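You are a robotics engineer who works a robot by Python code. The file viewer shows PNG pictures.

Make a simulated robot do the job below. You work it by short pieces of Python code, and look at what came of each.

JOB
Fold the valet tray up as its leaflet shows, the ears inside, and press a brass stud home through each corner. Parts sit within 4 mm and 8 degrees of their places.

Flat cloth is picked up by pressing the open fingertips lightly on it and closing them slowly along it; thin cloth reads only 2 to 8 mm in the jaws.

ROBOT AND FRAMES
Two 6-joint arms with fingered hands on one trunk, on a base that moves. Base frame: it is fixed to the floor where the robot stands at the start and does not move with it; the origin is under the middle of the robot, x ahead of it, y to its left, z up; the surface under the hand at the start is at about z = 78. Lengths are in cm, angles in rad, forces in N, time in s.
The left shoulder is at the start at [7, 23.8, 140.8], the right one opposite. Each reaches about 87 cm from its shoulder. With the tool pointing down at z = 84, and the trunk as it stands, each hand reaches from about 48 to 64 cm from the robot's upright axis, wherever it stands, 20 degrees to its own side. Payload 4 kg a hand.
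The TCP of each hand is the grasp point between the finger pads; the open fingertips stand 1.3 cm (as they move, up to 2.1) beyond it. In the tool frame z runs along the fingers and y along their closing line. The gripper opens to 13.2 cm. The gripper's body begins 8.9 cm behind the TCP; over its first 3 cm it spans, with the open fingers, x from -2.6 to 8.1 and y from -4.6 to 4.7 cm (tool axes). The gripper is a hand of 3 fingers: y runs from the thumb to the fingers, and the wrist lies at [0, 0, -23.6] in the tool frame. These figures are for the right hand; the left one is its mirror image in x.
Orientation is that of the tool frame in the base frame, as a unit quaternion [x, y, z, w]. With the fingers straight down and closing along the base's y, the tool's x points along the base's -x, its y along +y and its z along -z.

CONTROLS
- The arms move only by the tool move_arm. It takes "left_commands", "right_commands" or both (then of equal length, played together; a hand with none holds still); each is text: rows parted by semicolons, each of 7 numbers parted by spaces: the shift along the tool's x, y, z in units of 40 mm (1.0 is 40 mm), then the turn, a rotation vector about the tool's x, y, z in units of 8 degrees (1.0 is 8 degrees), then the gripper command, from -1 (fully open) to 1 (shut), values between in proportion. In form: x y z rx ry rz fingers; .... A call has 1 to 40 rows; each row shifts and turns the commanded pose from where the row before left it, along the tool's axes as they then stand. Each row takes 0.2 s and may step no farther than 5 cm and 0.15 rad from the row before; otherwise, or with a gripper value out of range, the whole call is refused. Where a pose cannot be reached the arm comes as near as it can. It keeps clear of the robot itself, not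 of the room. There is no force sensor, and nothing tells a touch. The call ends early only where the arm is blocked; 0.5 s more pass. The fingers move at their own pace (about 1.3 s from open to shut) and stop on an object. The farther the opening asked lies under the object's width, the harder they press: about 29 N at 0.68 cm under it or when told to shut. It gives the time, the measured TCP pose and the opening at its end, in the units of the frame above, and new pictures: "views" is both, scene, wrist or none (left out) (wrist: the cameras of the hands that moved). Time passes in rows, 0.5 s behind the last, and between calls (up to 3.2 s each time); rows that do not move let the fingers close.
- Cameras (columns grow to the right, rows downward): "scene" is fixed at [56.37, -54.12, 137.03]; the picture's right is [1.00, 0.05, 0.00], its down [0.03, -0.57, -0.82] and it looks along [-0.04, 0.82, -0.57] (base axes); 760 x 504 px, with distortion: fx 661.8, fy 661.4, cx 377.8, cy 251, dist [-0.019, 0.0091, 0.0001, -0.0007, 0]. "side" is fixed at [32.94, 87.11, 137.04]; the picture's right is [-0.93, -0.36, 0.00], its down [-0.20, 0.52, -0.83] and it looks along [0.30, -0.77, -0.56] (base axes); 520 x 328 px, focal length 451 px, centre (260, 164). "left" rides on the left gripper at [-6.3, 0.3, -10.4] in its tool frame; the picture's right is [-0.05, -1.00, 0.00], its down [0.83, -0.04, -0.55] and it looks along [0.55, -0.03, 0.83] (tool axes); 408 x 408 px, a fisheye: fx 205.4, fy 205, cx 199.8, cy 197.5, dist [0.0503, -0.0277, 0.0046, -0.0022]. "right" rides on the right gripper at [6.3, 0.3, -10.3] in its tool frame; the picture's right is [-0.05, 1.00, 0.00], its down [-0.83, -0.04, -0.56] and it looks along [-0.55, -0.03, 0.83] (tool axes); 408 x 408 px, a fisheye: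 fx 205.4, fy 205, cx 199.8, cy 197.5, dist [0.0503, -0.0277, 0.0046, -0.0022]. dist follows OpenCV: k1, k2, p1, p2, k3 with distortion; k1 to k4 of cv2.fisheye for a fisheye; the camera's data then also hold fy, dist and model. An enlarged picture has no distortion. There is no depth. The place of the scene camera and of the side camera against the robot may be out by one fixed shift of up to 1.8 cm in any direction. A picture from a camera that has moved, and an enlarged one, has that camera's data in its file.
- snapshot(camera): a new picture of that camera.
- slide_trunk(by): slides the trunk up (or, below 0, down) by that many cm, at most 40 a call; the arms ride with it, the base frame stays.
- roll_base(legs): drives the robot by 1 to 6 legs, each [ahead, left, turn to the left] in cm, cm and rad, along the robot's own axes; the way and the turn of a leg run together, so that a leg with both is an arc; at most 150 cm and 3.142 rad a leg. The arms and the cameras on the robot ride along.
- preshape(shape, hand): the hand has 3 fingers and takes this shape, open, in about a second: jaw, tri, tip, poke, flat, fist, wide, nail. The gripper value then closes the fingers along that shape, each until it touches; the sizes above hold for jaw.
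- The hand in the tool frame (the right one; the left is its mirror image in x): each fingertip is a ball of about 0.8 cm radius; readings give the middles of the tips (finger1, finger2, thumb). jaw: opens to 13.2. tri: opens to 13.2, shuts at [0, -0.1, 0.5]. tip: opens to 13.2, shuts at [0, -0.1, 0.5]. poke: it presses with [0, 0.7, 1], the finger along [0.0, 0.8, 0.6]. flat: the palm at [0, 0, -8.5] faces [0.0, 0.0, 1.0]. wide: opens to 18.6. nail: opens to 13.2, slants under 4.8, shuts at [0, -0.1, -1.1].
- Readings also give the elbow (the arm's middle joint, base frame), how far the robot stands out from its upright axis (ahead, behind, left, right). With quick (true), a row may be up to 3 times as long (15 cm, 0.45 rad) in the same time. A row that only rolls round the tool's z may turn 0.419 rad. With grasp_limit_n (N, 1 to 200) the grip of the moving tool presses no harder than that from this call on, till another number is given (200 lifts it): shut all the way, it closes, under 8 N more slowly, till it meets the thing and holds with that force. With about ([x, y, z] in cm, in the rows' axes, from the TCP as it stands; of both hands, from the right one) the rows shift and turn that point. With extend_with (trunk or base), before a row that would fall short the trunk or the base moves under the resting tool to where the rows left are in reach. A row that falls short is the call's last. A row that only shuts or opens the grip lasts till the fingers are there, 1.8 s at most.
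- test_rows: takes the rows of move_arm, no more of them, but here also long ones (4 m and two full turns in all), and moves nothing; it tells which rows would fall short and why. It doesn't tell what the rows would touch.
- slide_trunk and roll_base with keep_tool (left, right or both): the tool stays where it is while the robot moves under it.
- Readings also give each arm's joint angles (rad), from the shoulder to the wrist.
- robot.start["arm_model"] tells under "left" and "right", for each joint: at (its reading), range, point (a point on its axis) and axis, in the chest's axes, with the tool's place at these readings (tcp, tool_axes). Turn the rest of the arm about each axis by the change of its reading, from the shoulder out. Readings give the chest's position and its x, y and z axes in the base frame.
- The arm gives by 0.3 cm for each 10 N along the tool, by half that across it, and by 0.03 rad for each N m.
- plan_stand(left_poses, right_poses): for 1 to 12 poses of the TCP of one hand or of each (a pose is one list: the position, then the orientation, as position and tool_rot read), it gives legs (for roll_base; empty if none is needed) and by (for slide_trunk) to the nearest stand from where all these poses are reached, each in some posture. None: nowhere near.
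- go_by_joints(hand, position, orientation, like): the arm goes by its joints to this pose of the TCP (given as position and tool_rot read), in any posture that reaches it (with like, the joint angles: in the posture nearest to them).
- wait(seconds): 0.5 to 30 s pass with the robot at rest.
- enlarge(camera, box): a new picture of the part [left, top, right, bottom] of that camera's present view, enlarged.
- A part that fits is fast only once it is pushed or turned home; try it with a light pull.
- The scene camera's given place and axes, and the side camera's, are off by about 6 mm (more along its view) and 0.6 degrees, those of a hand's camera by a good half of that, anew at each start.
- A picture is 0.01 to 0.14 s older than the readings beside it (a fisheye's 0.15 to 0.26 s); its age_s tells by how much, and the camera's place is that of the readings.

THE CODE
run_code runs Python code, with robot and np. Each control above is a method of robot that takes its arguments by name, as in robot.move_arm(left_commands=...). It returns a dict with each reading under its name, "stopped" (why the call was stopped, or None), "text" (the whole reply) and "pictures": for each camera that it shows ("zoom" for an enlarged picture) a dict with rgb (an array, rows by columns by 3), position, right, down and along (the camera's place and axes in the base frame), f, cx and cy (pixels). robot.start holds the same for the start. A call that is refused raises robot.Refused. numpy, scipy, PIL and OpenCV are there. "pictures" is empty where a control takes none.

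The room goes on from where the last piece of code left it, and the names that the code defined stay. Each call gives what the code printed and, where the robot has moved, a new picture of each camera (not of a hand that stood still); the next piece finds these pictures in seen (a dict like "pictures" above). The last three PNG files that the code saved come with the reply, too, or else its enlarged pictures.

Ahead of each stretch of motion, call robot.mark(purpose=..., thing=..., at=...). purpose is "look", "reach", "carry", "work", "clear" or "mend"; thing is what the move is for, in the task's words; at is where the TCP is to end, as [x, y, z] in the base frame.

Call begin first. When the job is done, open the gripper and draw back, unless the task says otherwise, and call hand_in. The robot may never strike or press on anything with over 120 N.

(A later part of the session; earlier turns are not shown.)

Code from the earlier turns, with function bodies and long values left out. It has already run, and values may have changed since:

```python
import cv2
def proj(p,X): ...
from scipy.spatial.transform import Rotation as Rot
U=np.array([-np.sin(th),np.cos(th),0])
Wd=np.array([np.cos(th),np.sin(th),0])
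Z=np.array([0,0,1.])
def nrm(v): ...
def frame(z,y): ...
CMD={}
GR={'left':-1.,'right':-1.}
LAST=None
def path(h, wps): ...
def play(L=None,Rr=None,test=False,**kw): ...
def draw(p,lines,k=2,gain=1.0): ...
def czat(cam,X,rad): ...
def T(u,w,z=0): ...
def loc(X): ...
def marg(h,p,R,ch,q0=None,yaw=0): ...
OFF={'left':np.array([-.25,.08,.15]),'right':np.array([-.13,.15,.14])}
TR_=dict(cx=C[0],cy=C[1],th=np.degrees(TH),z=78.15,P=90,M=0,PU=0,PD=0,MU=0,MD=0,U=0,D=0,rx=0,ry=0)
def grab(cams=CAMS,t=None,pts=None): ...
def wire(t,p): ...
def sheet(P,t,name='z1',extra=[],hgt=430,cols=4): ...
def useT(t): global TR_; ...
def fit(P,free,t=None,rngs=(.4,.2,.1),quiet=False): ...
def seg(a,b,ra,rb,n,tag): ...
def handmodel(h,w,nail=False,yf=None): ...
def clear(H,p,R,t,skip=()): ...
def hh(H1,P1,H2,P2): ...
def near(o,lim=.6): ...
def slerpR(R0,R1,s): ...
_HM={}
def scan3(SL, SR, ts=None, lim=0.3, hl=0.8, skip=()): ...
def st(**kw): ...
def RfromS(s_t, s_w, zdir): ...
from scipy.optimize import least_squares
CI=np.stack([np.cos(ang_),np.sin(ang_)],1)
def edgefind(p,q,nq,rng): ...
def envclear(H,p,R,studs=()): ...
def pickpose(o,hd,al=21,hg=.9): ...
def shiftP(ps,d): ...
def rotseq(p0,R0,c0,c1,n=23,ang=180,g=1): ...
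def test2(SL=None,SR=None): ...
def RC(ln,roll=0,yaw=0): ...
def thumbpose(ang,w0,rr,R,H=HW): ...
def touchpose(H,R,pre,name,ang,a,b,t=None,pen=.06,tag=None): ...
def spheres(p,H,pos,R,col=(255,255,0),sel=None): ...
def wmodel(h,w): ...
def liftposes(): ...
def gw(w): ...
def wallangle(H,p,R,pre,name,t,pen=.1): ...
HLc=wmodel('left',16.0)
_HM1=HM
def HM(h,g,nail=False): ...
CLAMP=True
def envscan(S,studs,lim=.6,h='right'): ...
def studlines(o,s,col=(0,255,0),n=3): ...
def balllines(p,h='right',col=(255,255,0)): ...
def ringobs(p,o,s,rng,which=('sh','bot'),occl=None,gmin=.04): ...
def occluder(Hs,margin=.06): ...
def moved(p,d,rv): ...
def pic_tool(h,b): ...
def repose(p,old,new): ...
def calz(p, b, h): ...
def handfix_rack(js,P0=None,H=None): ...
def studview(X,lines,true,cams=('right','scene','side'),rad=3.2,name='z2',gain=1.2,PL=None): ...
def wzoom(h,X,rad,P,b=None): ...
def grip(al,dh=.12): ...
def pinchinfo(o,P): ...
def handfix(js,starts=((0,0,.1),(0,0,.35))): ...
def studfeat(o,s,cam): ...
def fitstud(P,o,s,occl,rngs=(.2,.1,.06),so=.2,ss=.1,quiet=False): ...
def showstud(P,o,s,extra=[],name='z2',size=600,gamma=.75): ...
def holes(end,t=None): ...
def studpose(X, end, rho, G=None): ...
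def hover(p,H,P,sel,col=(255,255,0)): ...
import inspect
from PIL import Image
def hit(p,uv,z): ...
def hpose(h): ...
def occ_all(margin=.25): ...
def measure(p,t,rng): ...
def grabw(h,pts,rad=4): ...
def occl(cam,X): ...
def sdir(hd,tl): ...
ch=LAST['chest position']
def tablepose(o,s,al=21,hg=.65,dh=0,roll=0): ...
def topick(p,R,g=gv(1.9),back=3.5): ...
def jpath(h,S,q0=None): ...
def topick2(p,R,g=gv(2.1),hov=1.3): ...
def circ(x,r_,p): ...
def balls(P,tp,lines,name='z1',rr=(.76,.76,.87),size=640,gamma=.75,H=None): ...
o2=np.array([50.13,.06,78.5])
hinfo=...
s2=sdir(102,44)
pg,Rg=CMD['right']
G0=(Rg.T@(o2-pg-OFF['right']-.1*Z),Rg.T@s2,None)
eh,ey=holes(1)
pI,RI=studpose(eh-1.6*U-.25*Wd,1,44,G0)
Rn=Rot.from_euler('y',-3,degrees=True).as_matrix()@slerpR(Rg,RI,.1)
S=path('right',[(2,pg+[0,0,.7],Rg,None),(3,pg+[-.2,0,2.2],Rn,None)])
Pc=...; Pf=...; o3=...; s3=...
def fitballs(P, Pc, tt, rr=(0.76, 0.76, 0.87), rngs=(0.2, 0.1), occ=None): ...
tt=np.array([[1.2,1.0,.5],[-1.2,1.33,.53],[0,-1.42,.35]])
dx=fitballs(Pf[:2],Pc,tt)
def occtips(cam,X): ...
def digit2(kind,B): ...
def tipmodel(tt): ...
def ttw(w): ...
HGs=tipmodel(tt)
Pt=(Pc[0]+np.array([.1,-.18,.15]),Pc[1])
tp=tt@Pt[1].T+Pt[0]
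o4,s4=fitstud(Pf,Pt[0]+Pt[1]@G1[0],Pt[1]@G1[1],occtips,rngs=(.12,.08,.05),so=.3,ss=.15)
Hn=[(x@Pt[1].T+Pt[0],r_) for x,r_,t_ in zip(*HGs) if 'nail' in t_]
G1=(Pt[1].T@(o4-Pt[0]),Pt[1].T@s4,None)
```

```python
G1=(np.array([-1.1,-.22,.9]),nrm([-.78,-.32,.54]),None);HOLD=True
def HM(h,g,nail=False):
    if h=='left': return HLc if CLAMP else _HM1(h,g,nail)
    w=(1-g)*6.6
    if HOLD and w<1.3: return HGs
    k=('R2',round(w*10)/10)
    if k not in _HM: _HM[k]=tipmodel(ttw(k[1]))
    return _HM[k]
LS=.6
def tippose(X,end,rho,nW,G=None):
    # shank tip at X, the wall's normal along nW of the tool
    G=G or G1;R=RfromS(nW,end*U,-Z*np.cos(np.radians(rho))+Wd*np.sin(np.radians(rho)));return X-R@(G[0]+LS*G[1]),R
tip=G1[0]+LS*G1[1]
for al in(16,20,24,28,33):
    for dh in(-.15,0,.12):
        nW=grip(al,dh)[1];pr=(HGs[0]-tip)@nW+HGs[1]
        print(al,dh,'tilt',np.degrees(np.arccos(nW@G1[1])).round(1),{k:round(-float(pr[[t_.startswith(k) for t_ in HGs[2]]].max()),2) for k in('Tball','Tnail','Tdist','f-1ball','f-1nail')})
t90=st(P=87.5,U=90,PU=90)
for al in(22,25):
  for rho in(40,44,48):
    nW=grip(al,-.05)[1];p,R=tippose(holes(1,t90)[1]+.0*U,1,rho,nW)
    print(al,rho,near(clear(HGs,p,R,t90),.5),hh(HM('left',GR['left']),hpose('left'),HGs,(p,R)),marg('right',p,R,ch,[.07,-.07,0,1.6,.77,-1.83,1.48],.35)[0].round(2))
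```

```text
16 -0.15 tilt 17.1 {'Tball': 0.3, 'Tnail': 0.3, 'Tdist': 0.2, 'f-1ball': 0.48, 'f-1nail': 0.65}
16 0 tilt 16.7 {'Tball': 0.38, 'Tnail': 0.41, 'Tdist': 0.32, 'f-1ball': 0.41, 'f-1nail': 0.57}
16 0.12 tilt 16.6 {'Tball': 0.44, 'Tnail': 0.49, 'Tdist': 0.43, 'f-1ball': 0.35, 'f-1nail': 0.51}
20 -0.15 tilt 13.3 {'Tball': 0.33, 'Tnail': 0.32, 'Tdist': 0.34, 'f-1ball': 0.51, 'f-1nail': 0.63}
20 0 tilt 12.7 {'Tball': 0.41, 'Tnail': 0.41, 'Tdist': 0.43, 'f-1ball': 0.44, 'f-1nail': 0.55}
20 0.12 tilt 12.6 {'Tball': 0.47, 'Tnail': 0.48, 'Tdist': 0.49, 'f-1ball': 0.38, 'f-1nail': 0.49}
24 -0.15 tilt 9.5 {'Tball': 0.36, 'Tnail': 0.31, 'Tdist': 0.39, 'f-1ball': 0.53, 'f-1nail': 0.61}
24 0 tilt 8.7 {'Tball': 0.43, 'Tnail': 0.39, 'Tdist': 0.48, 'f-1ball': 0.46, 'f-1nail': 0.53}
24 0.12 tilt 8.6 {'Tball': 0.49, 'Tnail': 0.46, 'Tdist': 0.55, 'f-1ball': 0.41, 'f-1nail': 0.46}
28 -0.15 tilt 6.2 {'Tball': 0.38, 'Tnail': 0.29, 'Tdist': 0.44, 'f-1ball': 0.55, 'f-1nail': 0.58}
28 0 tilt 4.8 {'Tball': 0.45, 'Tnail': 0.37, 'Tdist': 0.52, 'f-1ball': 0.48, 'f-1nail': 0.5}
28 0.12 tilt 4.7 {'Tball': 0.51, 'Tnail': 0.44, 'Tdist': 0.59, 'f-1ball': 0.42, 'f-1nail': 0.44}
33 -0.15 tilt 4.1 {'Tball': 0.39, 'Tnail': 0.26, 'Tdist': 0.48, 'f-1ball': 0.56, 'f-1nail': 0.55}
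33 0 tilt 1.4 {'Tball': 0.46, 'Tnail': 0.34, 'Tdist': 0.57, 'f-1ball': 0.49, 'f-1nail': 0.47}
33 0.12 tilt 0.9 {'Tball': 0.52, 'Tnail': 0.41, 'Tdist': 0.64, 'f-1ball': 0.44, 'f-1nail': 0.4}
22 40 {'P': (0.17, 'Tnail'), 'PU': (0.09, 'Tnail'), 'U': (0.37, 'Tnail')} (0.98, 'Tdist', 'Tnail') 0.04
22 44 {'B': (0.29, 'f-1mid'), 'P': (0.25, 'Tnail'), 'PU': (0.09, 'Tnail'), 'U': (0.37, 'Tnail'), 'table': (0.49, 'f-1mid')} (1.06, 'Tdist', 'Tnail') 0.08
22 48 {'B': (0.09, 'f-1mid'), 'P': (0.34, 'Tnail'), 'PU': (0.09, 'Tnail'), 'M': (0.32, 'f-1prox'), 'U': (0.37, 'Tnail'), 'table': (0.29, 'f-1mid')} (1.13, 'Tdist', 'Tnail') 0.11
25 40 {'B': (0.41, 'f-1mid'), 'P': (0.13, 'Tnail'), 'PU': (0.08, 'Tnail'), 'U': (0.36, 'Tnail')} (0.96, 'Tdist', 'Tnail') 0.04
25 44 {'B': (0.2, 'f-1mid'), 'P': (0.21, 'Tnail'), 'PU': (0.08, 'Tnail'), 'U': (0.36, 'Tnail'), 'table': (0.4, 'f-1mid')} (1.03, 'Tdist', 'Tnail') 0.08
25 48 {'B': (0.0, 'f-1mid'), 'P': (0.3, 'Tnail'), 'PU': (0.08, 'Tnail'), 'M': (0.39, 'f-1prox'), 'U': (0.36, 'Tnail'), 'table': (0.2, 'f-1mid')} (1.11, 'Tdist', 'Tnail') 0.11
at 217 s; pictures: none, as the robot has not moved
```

```python
OFF['right']=np.array([.42,-.2,.2]);nW=grip(27,.06)[1];RHO=43.5
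eh,ey=holes(1);p,R=tippose(eh-.9*U-.12*Wd,1,RHO,nW);p=p-OFF['right']
pc,Rc=CMD['right']
Rm=Rot.from_euler('y',-14,degrees=True).as_matrix()@slerpR(Rc,R,.4)
WR2=[(7,np.array([46.5,4.5,86.3]),Rm,None),(8,p-4*R[:,2]+1.2*Z-.5*U,R,None),(5,p,None,None)]
S=path('right',WR2);print([j[0] for j in jpath('right',S)])
w1=scan3(None,S,lim=.6);w2=envscan(S,[1,2,3],lim=.8);ok=test2(None,S);print(w1,w2,ok)
print([loc(a[0]+OFF['right']+a[1]@tip).tolist() for a in S])
if w1>.15 and w2>.25 and ok:
    r=play(None,S)
```

```text
[0.03, 0.04, 0.05, 0.06, 0.08, 0.1, 0.12, 0.18, 0.22, 0.2, 0.17, 0.13, 0.09, 0.05, -0.0, 0.01, 0.02, 0.03, 0.05, 0.07]
19 {'r': {'B': (0.33, 'f-1mid'), 'P': (0.25, 'Tnail'), 'table': (0.53, 'f-1mid')}} (2.01, 'Tmid', 'Tnail')
19 {'table': (0.53, 'f-1mid')}
0.25 0.53 True
[[-6.97, -12.99, 3.22], [-6.56, -12.35, 4.21], [-6.09, -11.64, 5.1], [-5.57, -10.88, 5.85], [-5.01, -10.06, 6.44], [-4.41, -9.19, 6.82], [-3.78, -8.29, 6.98], [-2.94, -7.24, 7.06], [-1.96, -5.97, 7.1], [-0.9, -4.58, 7.08], [0.2, -3.16, 7.02], [1.28, -1.79, 6.91], [2.29, -0.57, 6.77], [3.18, 0.42, 6.58], [3.9, 1.08, 6.36], [4.46, 1.75, 5.92], [4.98, 2.36, 5.27], [5.45, 2.88, 4.46], [5.86, 3.28, 3.55], [6.22, 3.54, 2.58]]
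t 221.8 stopped None base [-2.07, 6.92, 0.35] chest [-1.55, 6.78, 128.65]
left [40.67 17.61 80.22] err [ 0.27 -0.17  0.02] rot [-0.1  0.3  0.1] w 15.81 [[-1.23, 8.57, -0.22], [1.22, 8.79, -0.28], [-0.01, -8.93, -0.38]] [0.272, -0.129, 0.0, 1.056, 1.068, -1.627, -0.274]
right [36.64 16.17 81.27] err [ 0.46 -0.27  0.23] rot [ 0.2  0.  -0.1] w 1.07 [[1.18, 1.04, 0.5], [-1.16, 1.31, 0.54], [-0.02, -1.45, 0.37]] [0.138, -0.077, 0.0, 1.497, 0.773, -1.904, 1.421]
at 222 s; pictures: scene, right, side
```

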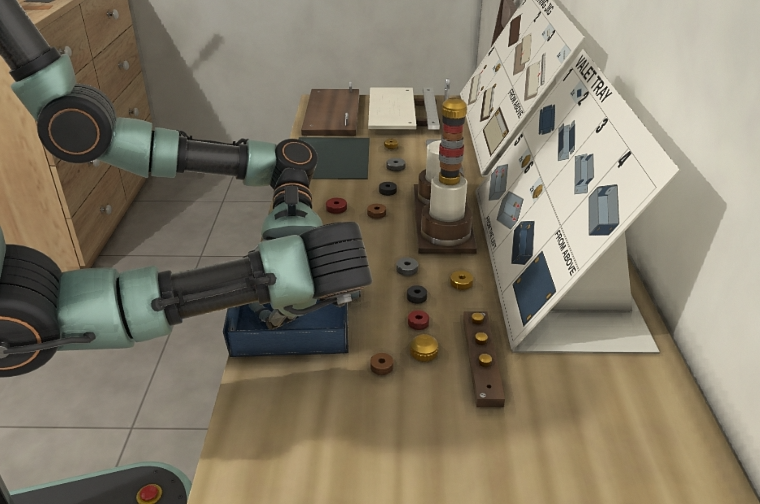

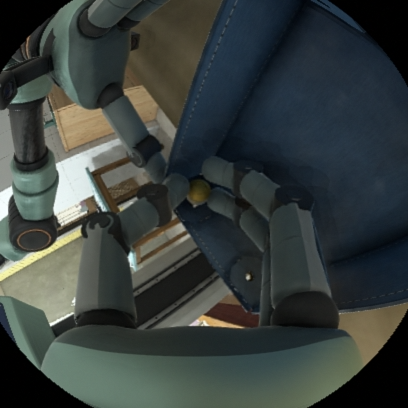

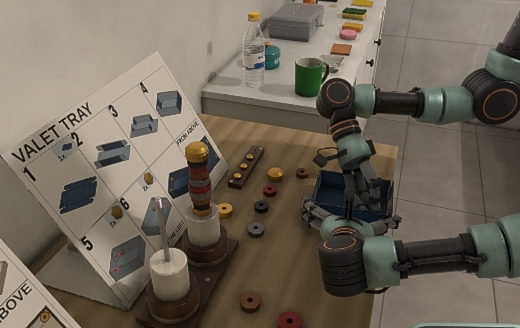

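```python
def corner(end=1,rad=2.2,name='z1',over=True,size=800,G=None,cams=('right','left'),X=None,gam=.55):
    Pc=hpose('right');G=G or G1;o=Pc[0]+Pc[1]@G[0];s=Pc[1]@G[1];X=holes(end)[0]-.6*end*U if X is None else X;P=[];ims=[]
    for c in cams:
        p=wzoom(c,X,rad,hpose(c)) if c in('left','right') else czat(c,X,rad);p['cam']=c;P.append(p)
        q=dict(p,rgb=(255*(p['rgb']/255.)**gam).astype(np.uint8));im=draw(q,(wire(TR_,p)+(studlines(o,s,(255,255,0),4) if HOLD else [])) if over else [],k=2);h,w=im.shape[:2];m=min(h,w)
        ims.append(cv2.resize(im[(h-m)//2:(h+m)//2,(w-m)//2:(w+m)//2],(size,size),interpolation=cv2.INTER_CUBIC))
    Image.fromarray(np.hstack(ims)).save(name+'.png');return P
Pq=corner();corner(over=False,name='z2');corner(cams=('scene','side'),rad=3,name='z3');None
```

```text
at 222 s; pictures: z1.png, z2.png, z3.png
```

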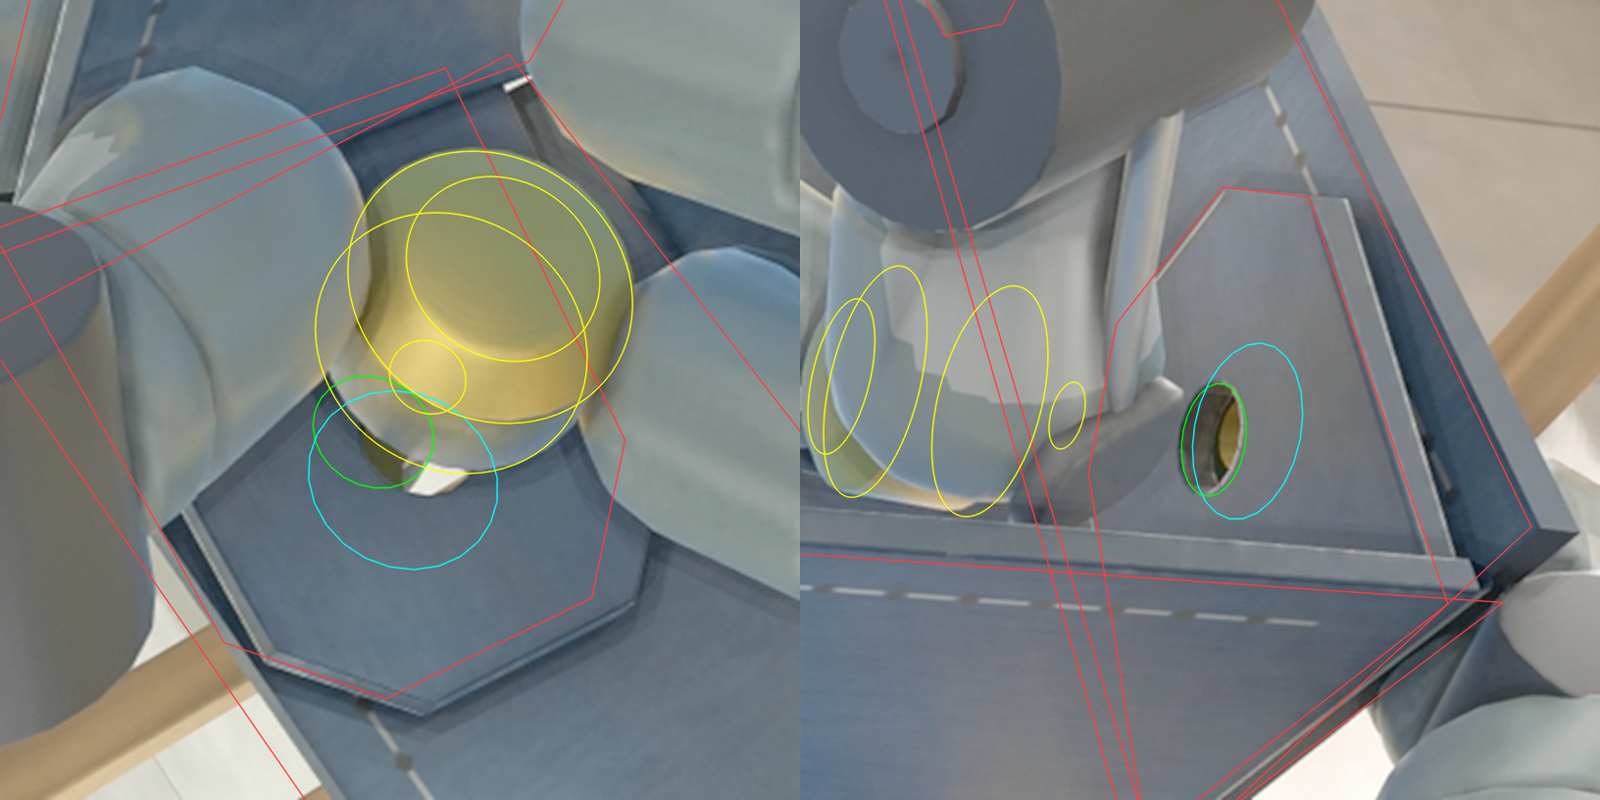

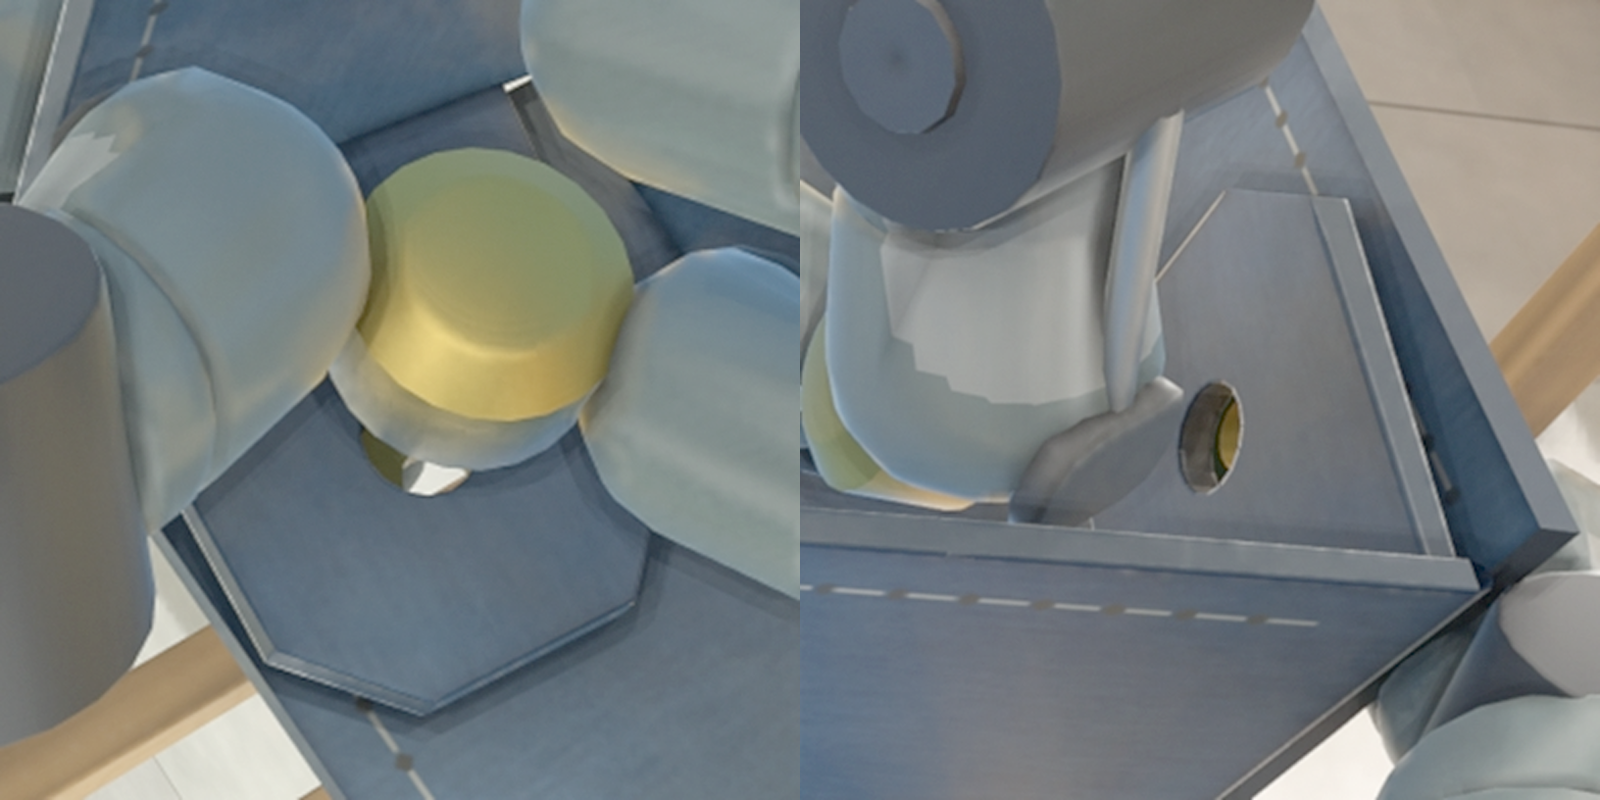

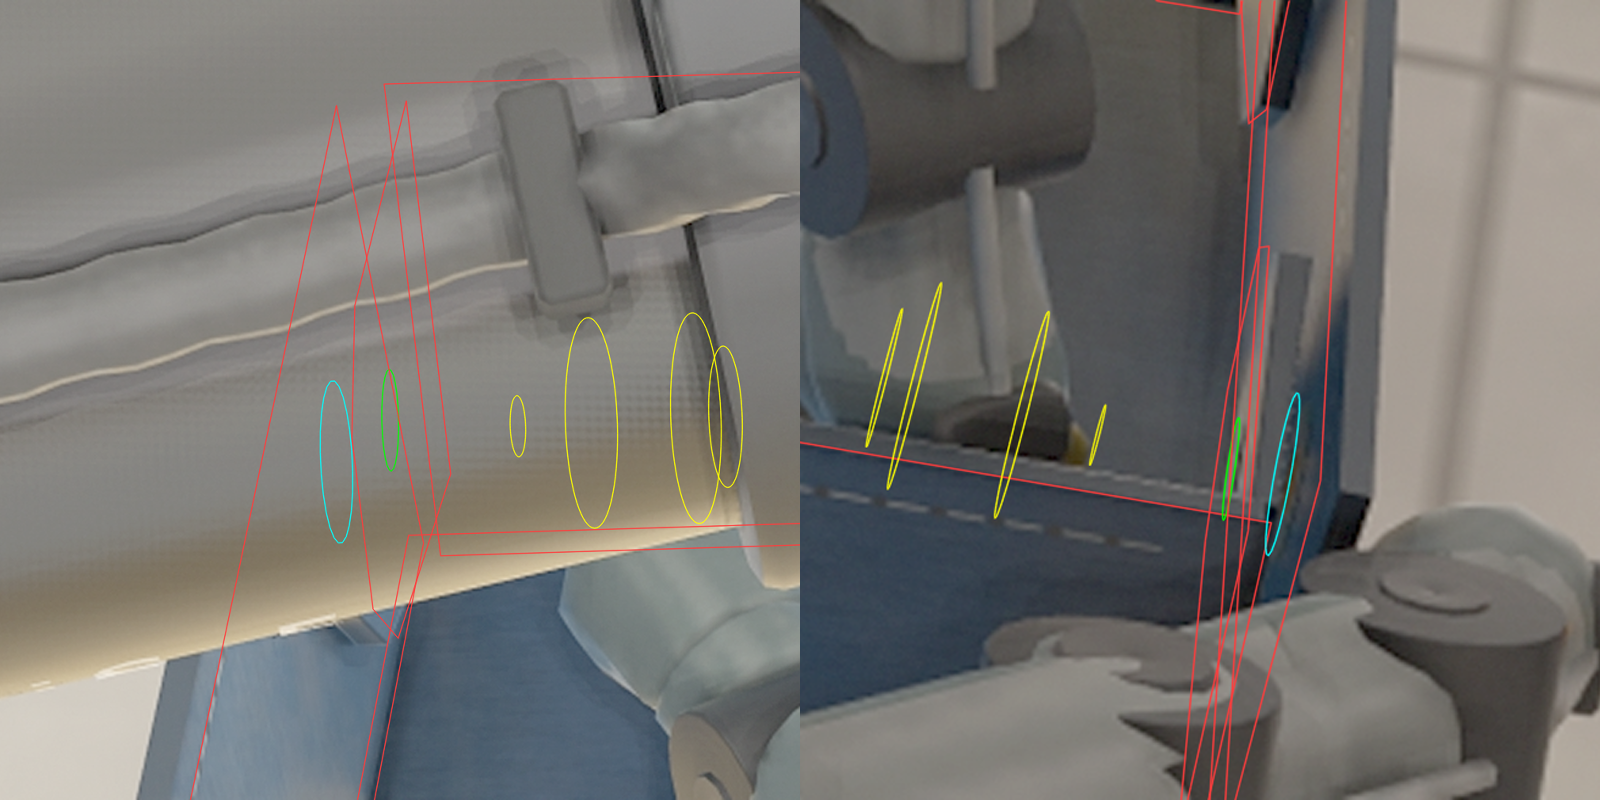

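```python
src=inspect.getsource(fit).replace("def fit(","def fit2(").replace("[.1]*3+[.002]*3 for c in cams])","([.3]*3+[.003]*3 if c=='right' else [.1]*3+[.002]*3) for c in cams])").replace("    return t,[sh(p,E) for p in P]","    global EE;EE={c:E[i] for i,c in enumerate(cams)}\n    return t,[sh(p,E) for p in P]")
exec(src)
OCC=occ_all(.15)
P_=grab(('scene','side'))+grabw('left',[T(7.3,3.5,2.5),T(-7.3,3.5,2.5),T(-7.3,-3.5,2.5),T(0,5.5,3)],5)+grabw('right',[T(7.3,3.5,2.5),T(7.3,-3.5,2.5),T(2,5.5,3),T(-4,5.5,3)])
t,P2=fit2(P_,['cx','cy','th','P','M','U','D','PU','PD'],TR_,rngs=(.4,.25,.12))
sheet(P2,t,'z1',hgt=470)
for a,b_ in zip(P_,P2): print(a['cam'],(b_['position']-a['position']).round(2),end='; ')
```

```text
{'cx': 41.12, 'cy': 13.19, 'th': 95.89, 'P': 84.51, 'M': 90.48, 'U': 87.74, 'D': 88.95, 'PU': 91.58, 'PD': 88.08} {'M': 288, 'U': 109, 'P': 371, 'PU': 60, 'PD': 64, 'MD': 139, 'D': 111, 'MU': 15} med res mm 0.16 {'left': [0.0, -0.04, -0.05], 'right': [-0.21, 0.01, -0.06], 'scene': [-0.0, 0.02, 0.03], 'side': [0.0, -0.03, 0.0]}
scene [-0.    0.01 -0.03]; scene [-0.    0.01 -0.03]; side [ 0.   -0.02  0.02]; side [ 0.   -0.02  0.02]; left [0.   0.   0.06]; left [0.   0.   0.06]; left [0.   0.   0.06]; left [0.   0.   0.06]; right [-0.03  0.1   0.19]; right [-0.03  0.1   0.19]; right [-0.03  0.1   0.19]; right [-0.03  0.1   0.19];
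at 222 s; pictures: z1.png
```

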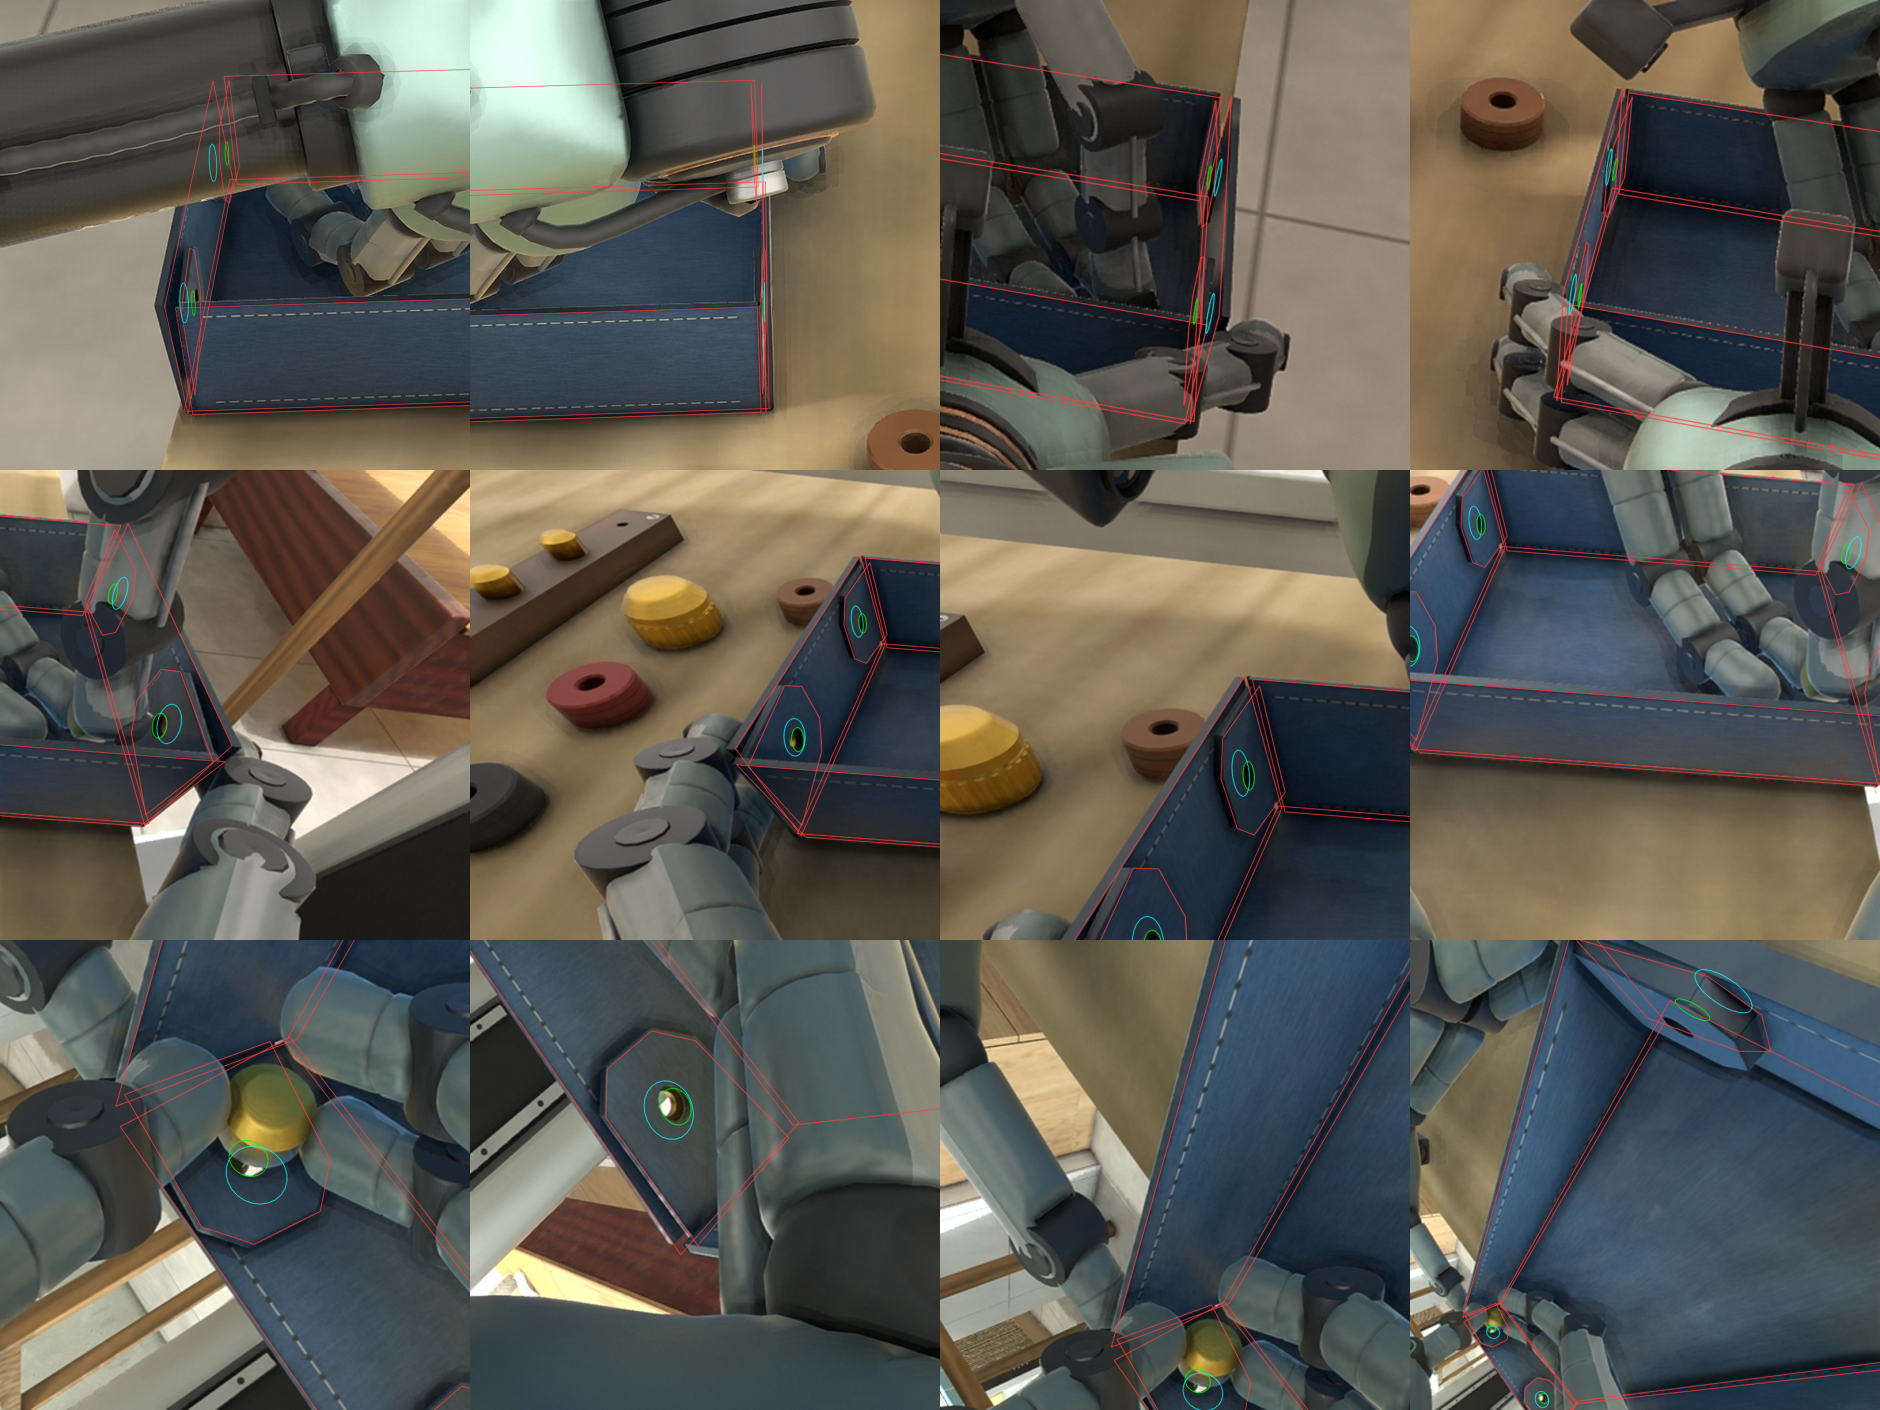

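```python
useT(t);OFF['right']=OFF['right']+np.array([0,.1,.17])
def rect(p,u,w0=1.2,w1=5.8,z0=.2,z1=4.6,k=170,gam=.55,marks=[]):
    # picture laid onto the plane at u of the tray, as seen from inside
    ws=np.arange(w0,w1,1/k);zs=np.arange(z1,z0,-1/k);sg=np.sign(u);ws=ws if sg>0 else ws[::-1]
    Wg,Zg=np.meshgrid(ws,zs);X=T(u,0,0)+Wg[...,None]*Wd+Zg[...,None]*Z;q=proj(p,X.reshape(-1,3)).reshape(Wg.shape+(2,)).astype(np.float32)
    im=cv2.remap((255*(p['rgb']/255.)**gam).astype(np.uint8),q[...,0],q[...,1],cv2.INTER_CUBIC)
    px=lambda w,z:((w-ws[0])*k*sg,(z1-z)*k)
    for w in np.arange(np.ceil(w0*2)/2,w1,.5):
        for z in np.arange(np.ceil(z0*2)/2,z1,.5):
            a,b_=px(w,z);cv2.circle(im,(int(a),int(b_)),3 if w%1==0 and z%1==0 else 1,(255,0,0),-1)
            if z==.5 and w%1==0: cv2.putText(im,'%g'%w,(int(a),int(b_)-6),0,.6,(255,255,255),1)
            if w==np.ceil(w0) and z%1==0: cv2.putText(im,'%g'%z,(int(a)+4,int(b_)),0,.6,(255,255,255),1)
    for w,z,r_,col in marks: a,b_=px(w,z);cv2.circle(im,(int(a*16),int(b_*16)),int(r_*k*16),col,1,cv2.LINE_AA,4)
    return im
Pq=corner(rad=2.8)
eh,ey=holes(1);le,ly=loc(eh),loc(ey);Pc=hpose('right');lt=loc(Pc[0]+Pc[1]@tip);print(le,ly,lt)
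mk=[(le[1],le[2],.375,(0,255,0)),(ly[1],ly[2],.26,(0,255,255))]
Image.fromarray(np.hstack([rect(Pq[0],le[0],marks=mk),rect(Pq[0],7.7,marks=mk)])).save('z2.png')
Image.fromarray(np.hstack([rect(Pq[1],le[0],marks=mk),rect(Pq[1],7.5,marks=mk)])).save('z3.png')
```

```text
[7.06 3.65 2.57] [7.5 3.4 2.4] [6.16 3.69 2.75]
at 222 s; pictures: z1.png, z2.png, z3.png
```

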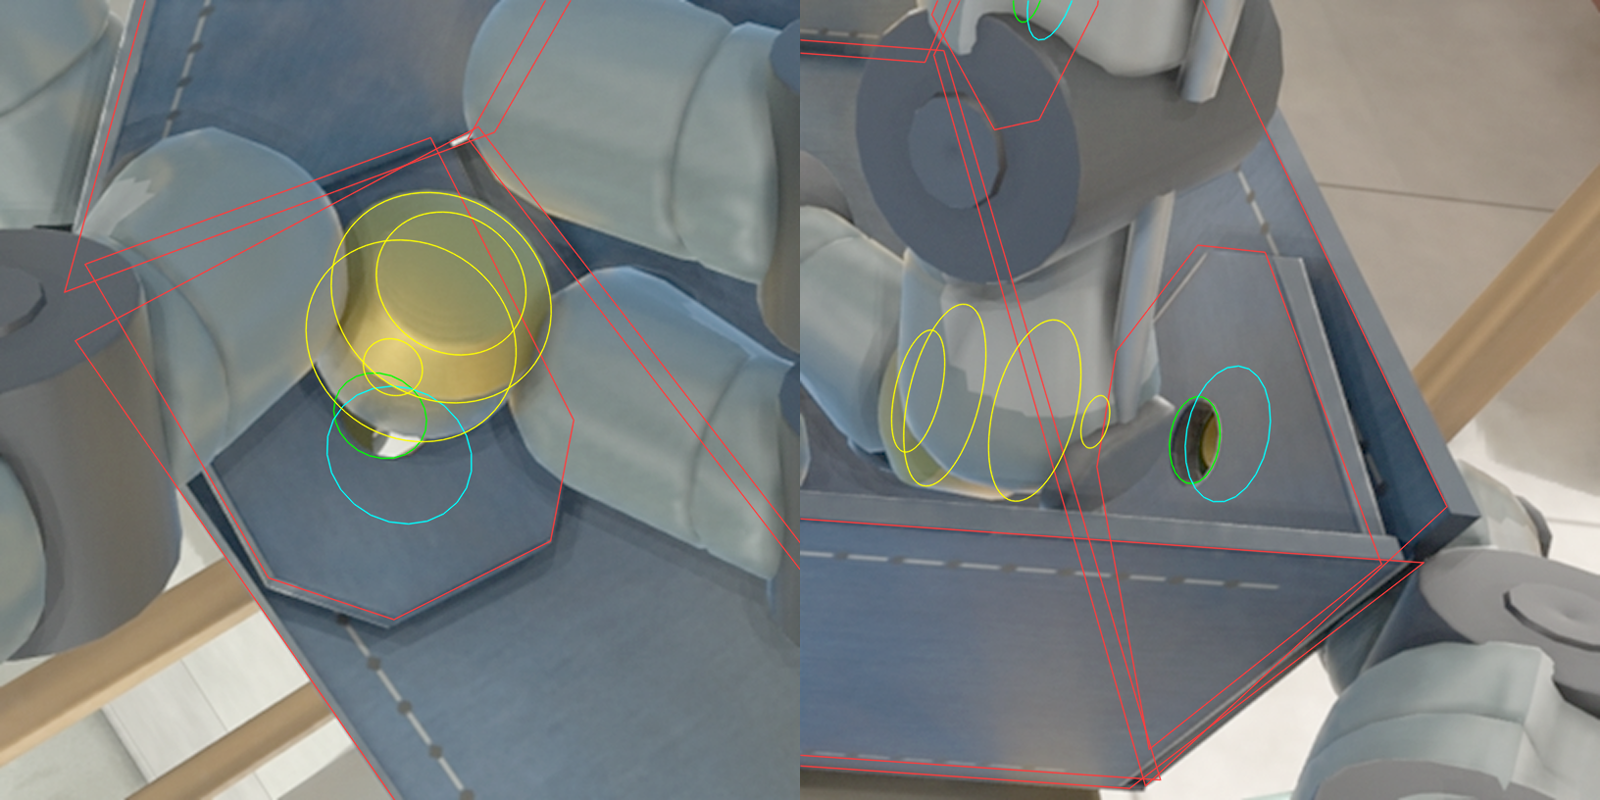

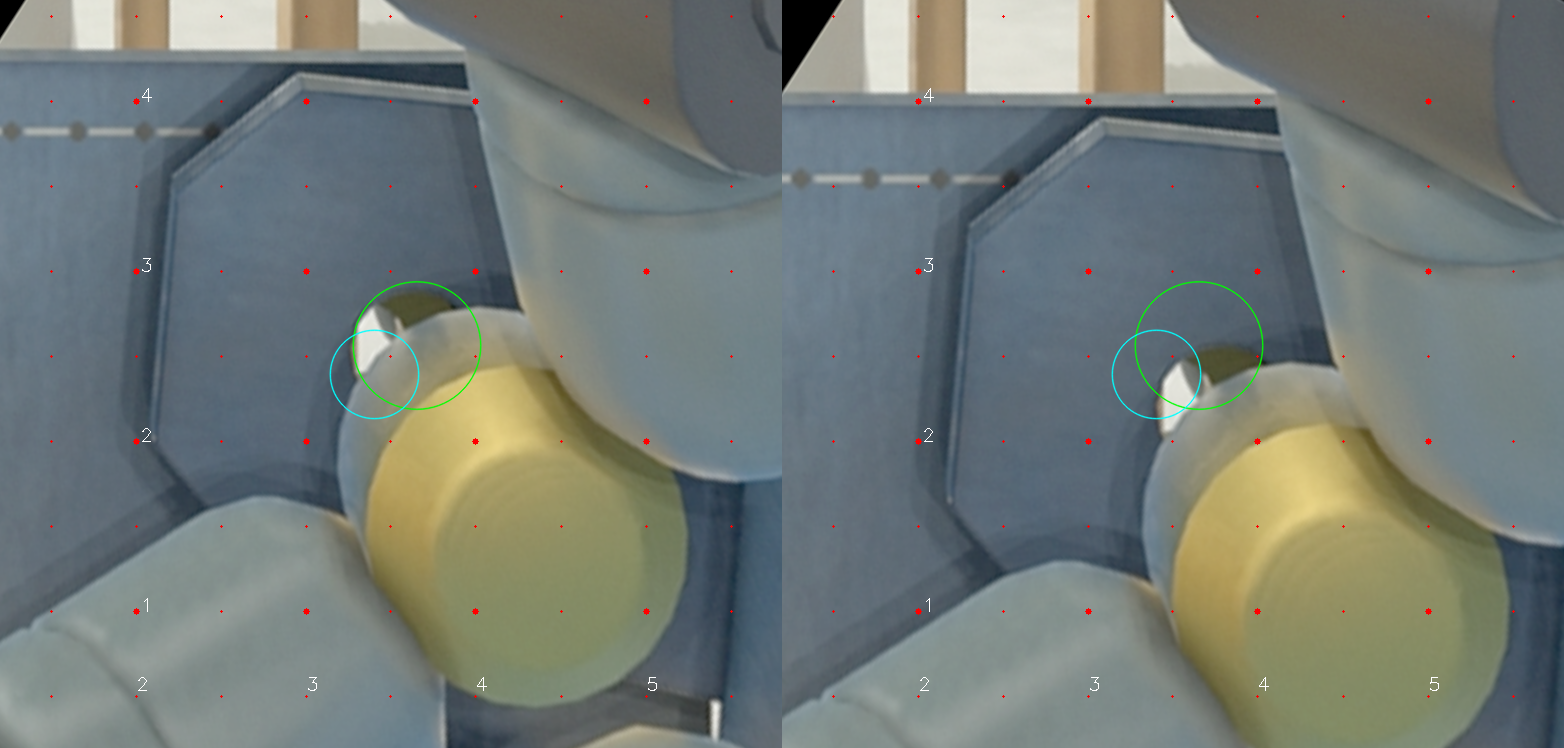

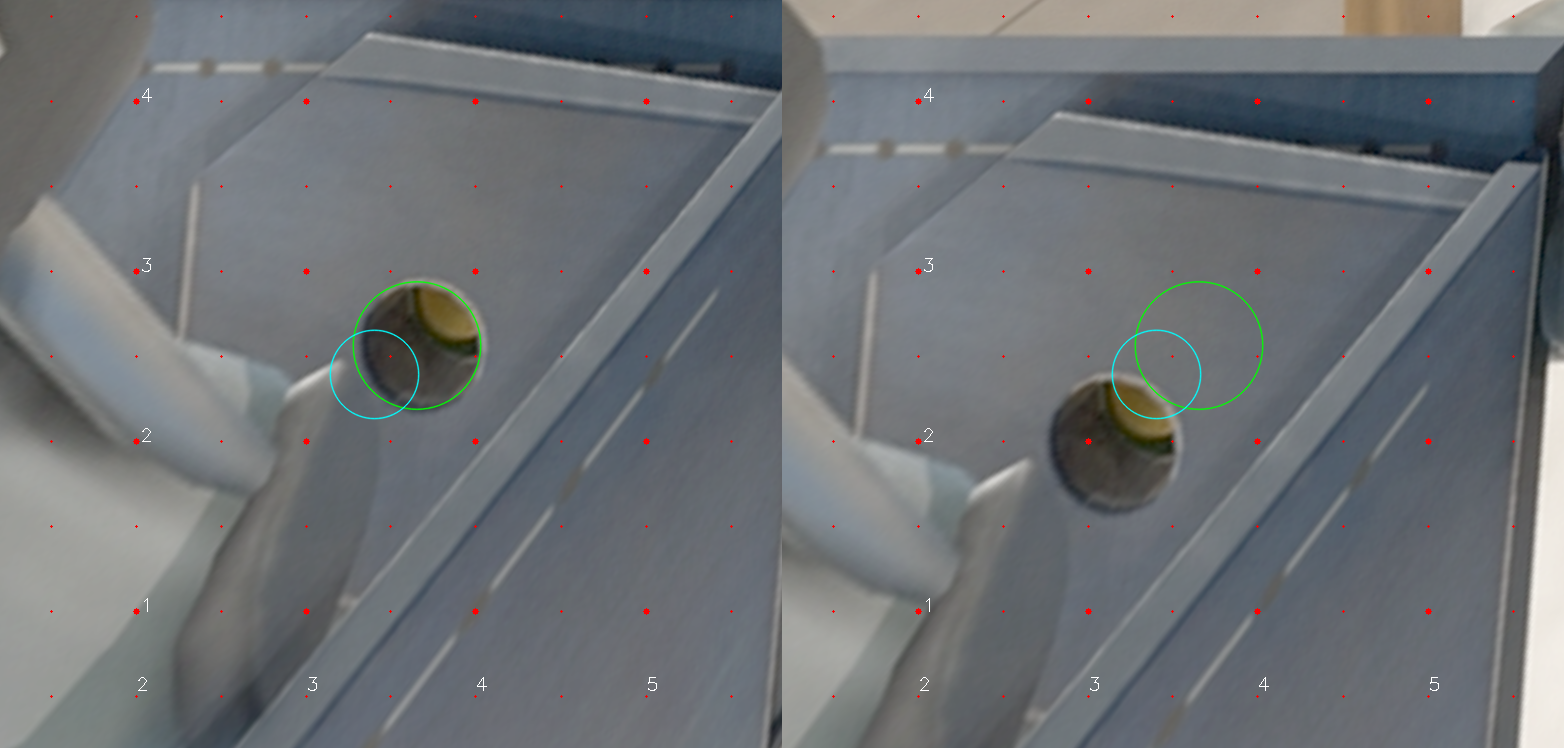

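```python
OFF['right']=OFF['right']+.06*Z-.07*U+.02*Wd
def tipto(u,w,z,R=None): R=CMD['right'][1] if R is None else R;return T(u,w,z)-R@(G1[0]+LS*G1[1])-OFF['right']
def tiploc(): Pc=hpose('right');return loc(Pc[0]+Pc[1]@(G1[0]+LS*G1[1]))
def rview(end=1,name='z2',rad=2.8):
    Pq=corner(end,rad=rad);eh,ey=holes(end);le,ly=loc(eh),loc(ey);lt=tiploc();print('ear',le,'eyelet',ly,'tip',lt)
    mk=[(le[1],le[2],.375,(0,255,0)),(ly[1],ly[2],.26,(0,255,255)),(lt[1],lt[2],.225,(255,255,0))]
    Image.fromarray(np.hstack([rect(Pq[0],le[0],marks=mk),rect(Pq[1],le[0],marks=mk)])).save(name+'.png');return Pq
print(tiploc())
S=path('right',[(2,tipto(6.7,3.6,2.52),None,None),(3,tipto(7.25,3.58,2.5),None,None)])
print(scan3(None,S,lim=.3))
robot.mark(purpose='work',thing='brass stud into the first corner',at=list(map(float,S[-1][0])))
r=play(None,S);Pq=rview()
```

```text
[6.09 3.71 2.81]
0 {'r': {'P': (0.14, 'Tnail')}} (1.79, 'Tmid', 'Tnail')
1 {'r': {'B': (0.28, 'f-1mid'), 'P': (0.17, 'Tnail')}} (1.56, 'Tdist', 'Tnail')
2 {'r': {'B': (0.26, 'f-1mid'), 'P': (0.19, 'Tnail')}} (1.37, 'Tdist', 'Tnail')
3 {'r': {'B': (0.26, 'f-1mid'), 'P': (0.19, 'Tnail')}} (1.21, 'Tdist', 'Tnail')
4 {'r': {'B': (0.26, 'f-1mid'), 'P': (0.19, 'Tnail'), 'PU': (0.23, 'f-1ball')}} (1.09, 'Tdist', 'Tnail')
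0.14
t 223.1 stopped None base [-2.07, 6.92, 0.35] chest [-1.56, 6.79, 128.65]
left [40.66 17.62 80.22] err [ 0.26 -0.16  0.02] rot [-0.1  0.3  0.1] w 15.81 [[-1.23, 8.57, -0.22], [1.22, 8.79, -0.28], [-0.01, -8.93, -0.38]] [0.272, -0.127, 0.0, 1.056, 1.068, -1.627, -0.274]
right [35.49 15.99 81.14] err [ 0.45 -0.2   0.41] rot [ 0.1 -0.  -0. ] w 1.07 [[1.18, 1.04, 0.5], [-1.16, 1.31, 0.54], [-0.02, -1.45, 0.37]] [0.101, -0.082, 0.0, 1.538, 0.766, -1.906, 1.421]
ear [7.06 3.65 2.57] eyelet [7.5 3.4 2.4] tip [7.25 3.58 2.5 ]
at 223 s; pictures: scene, right, side, z1.png, z2.png
```

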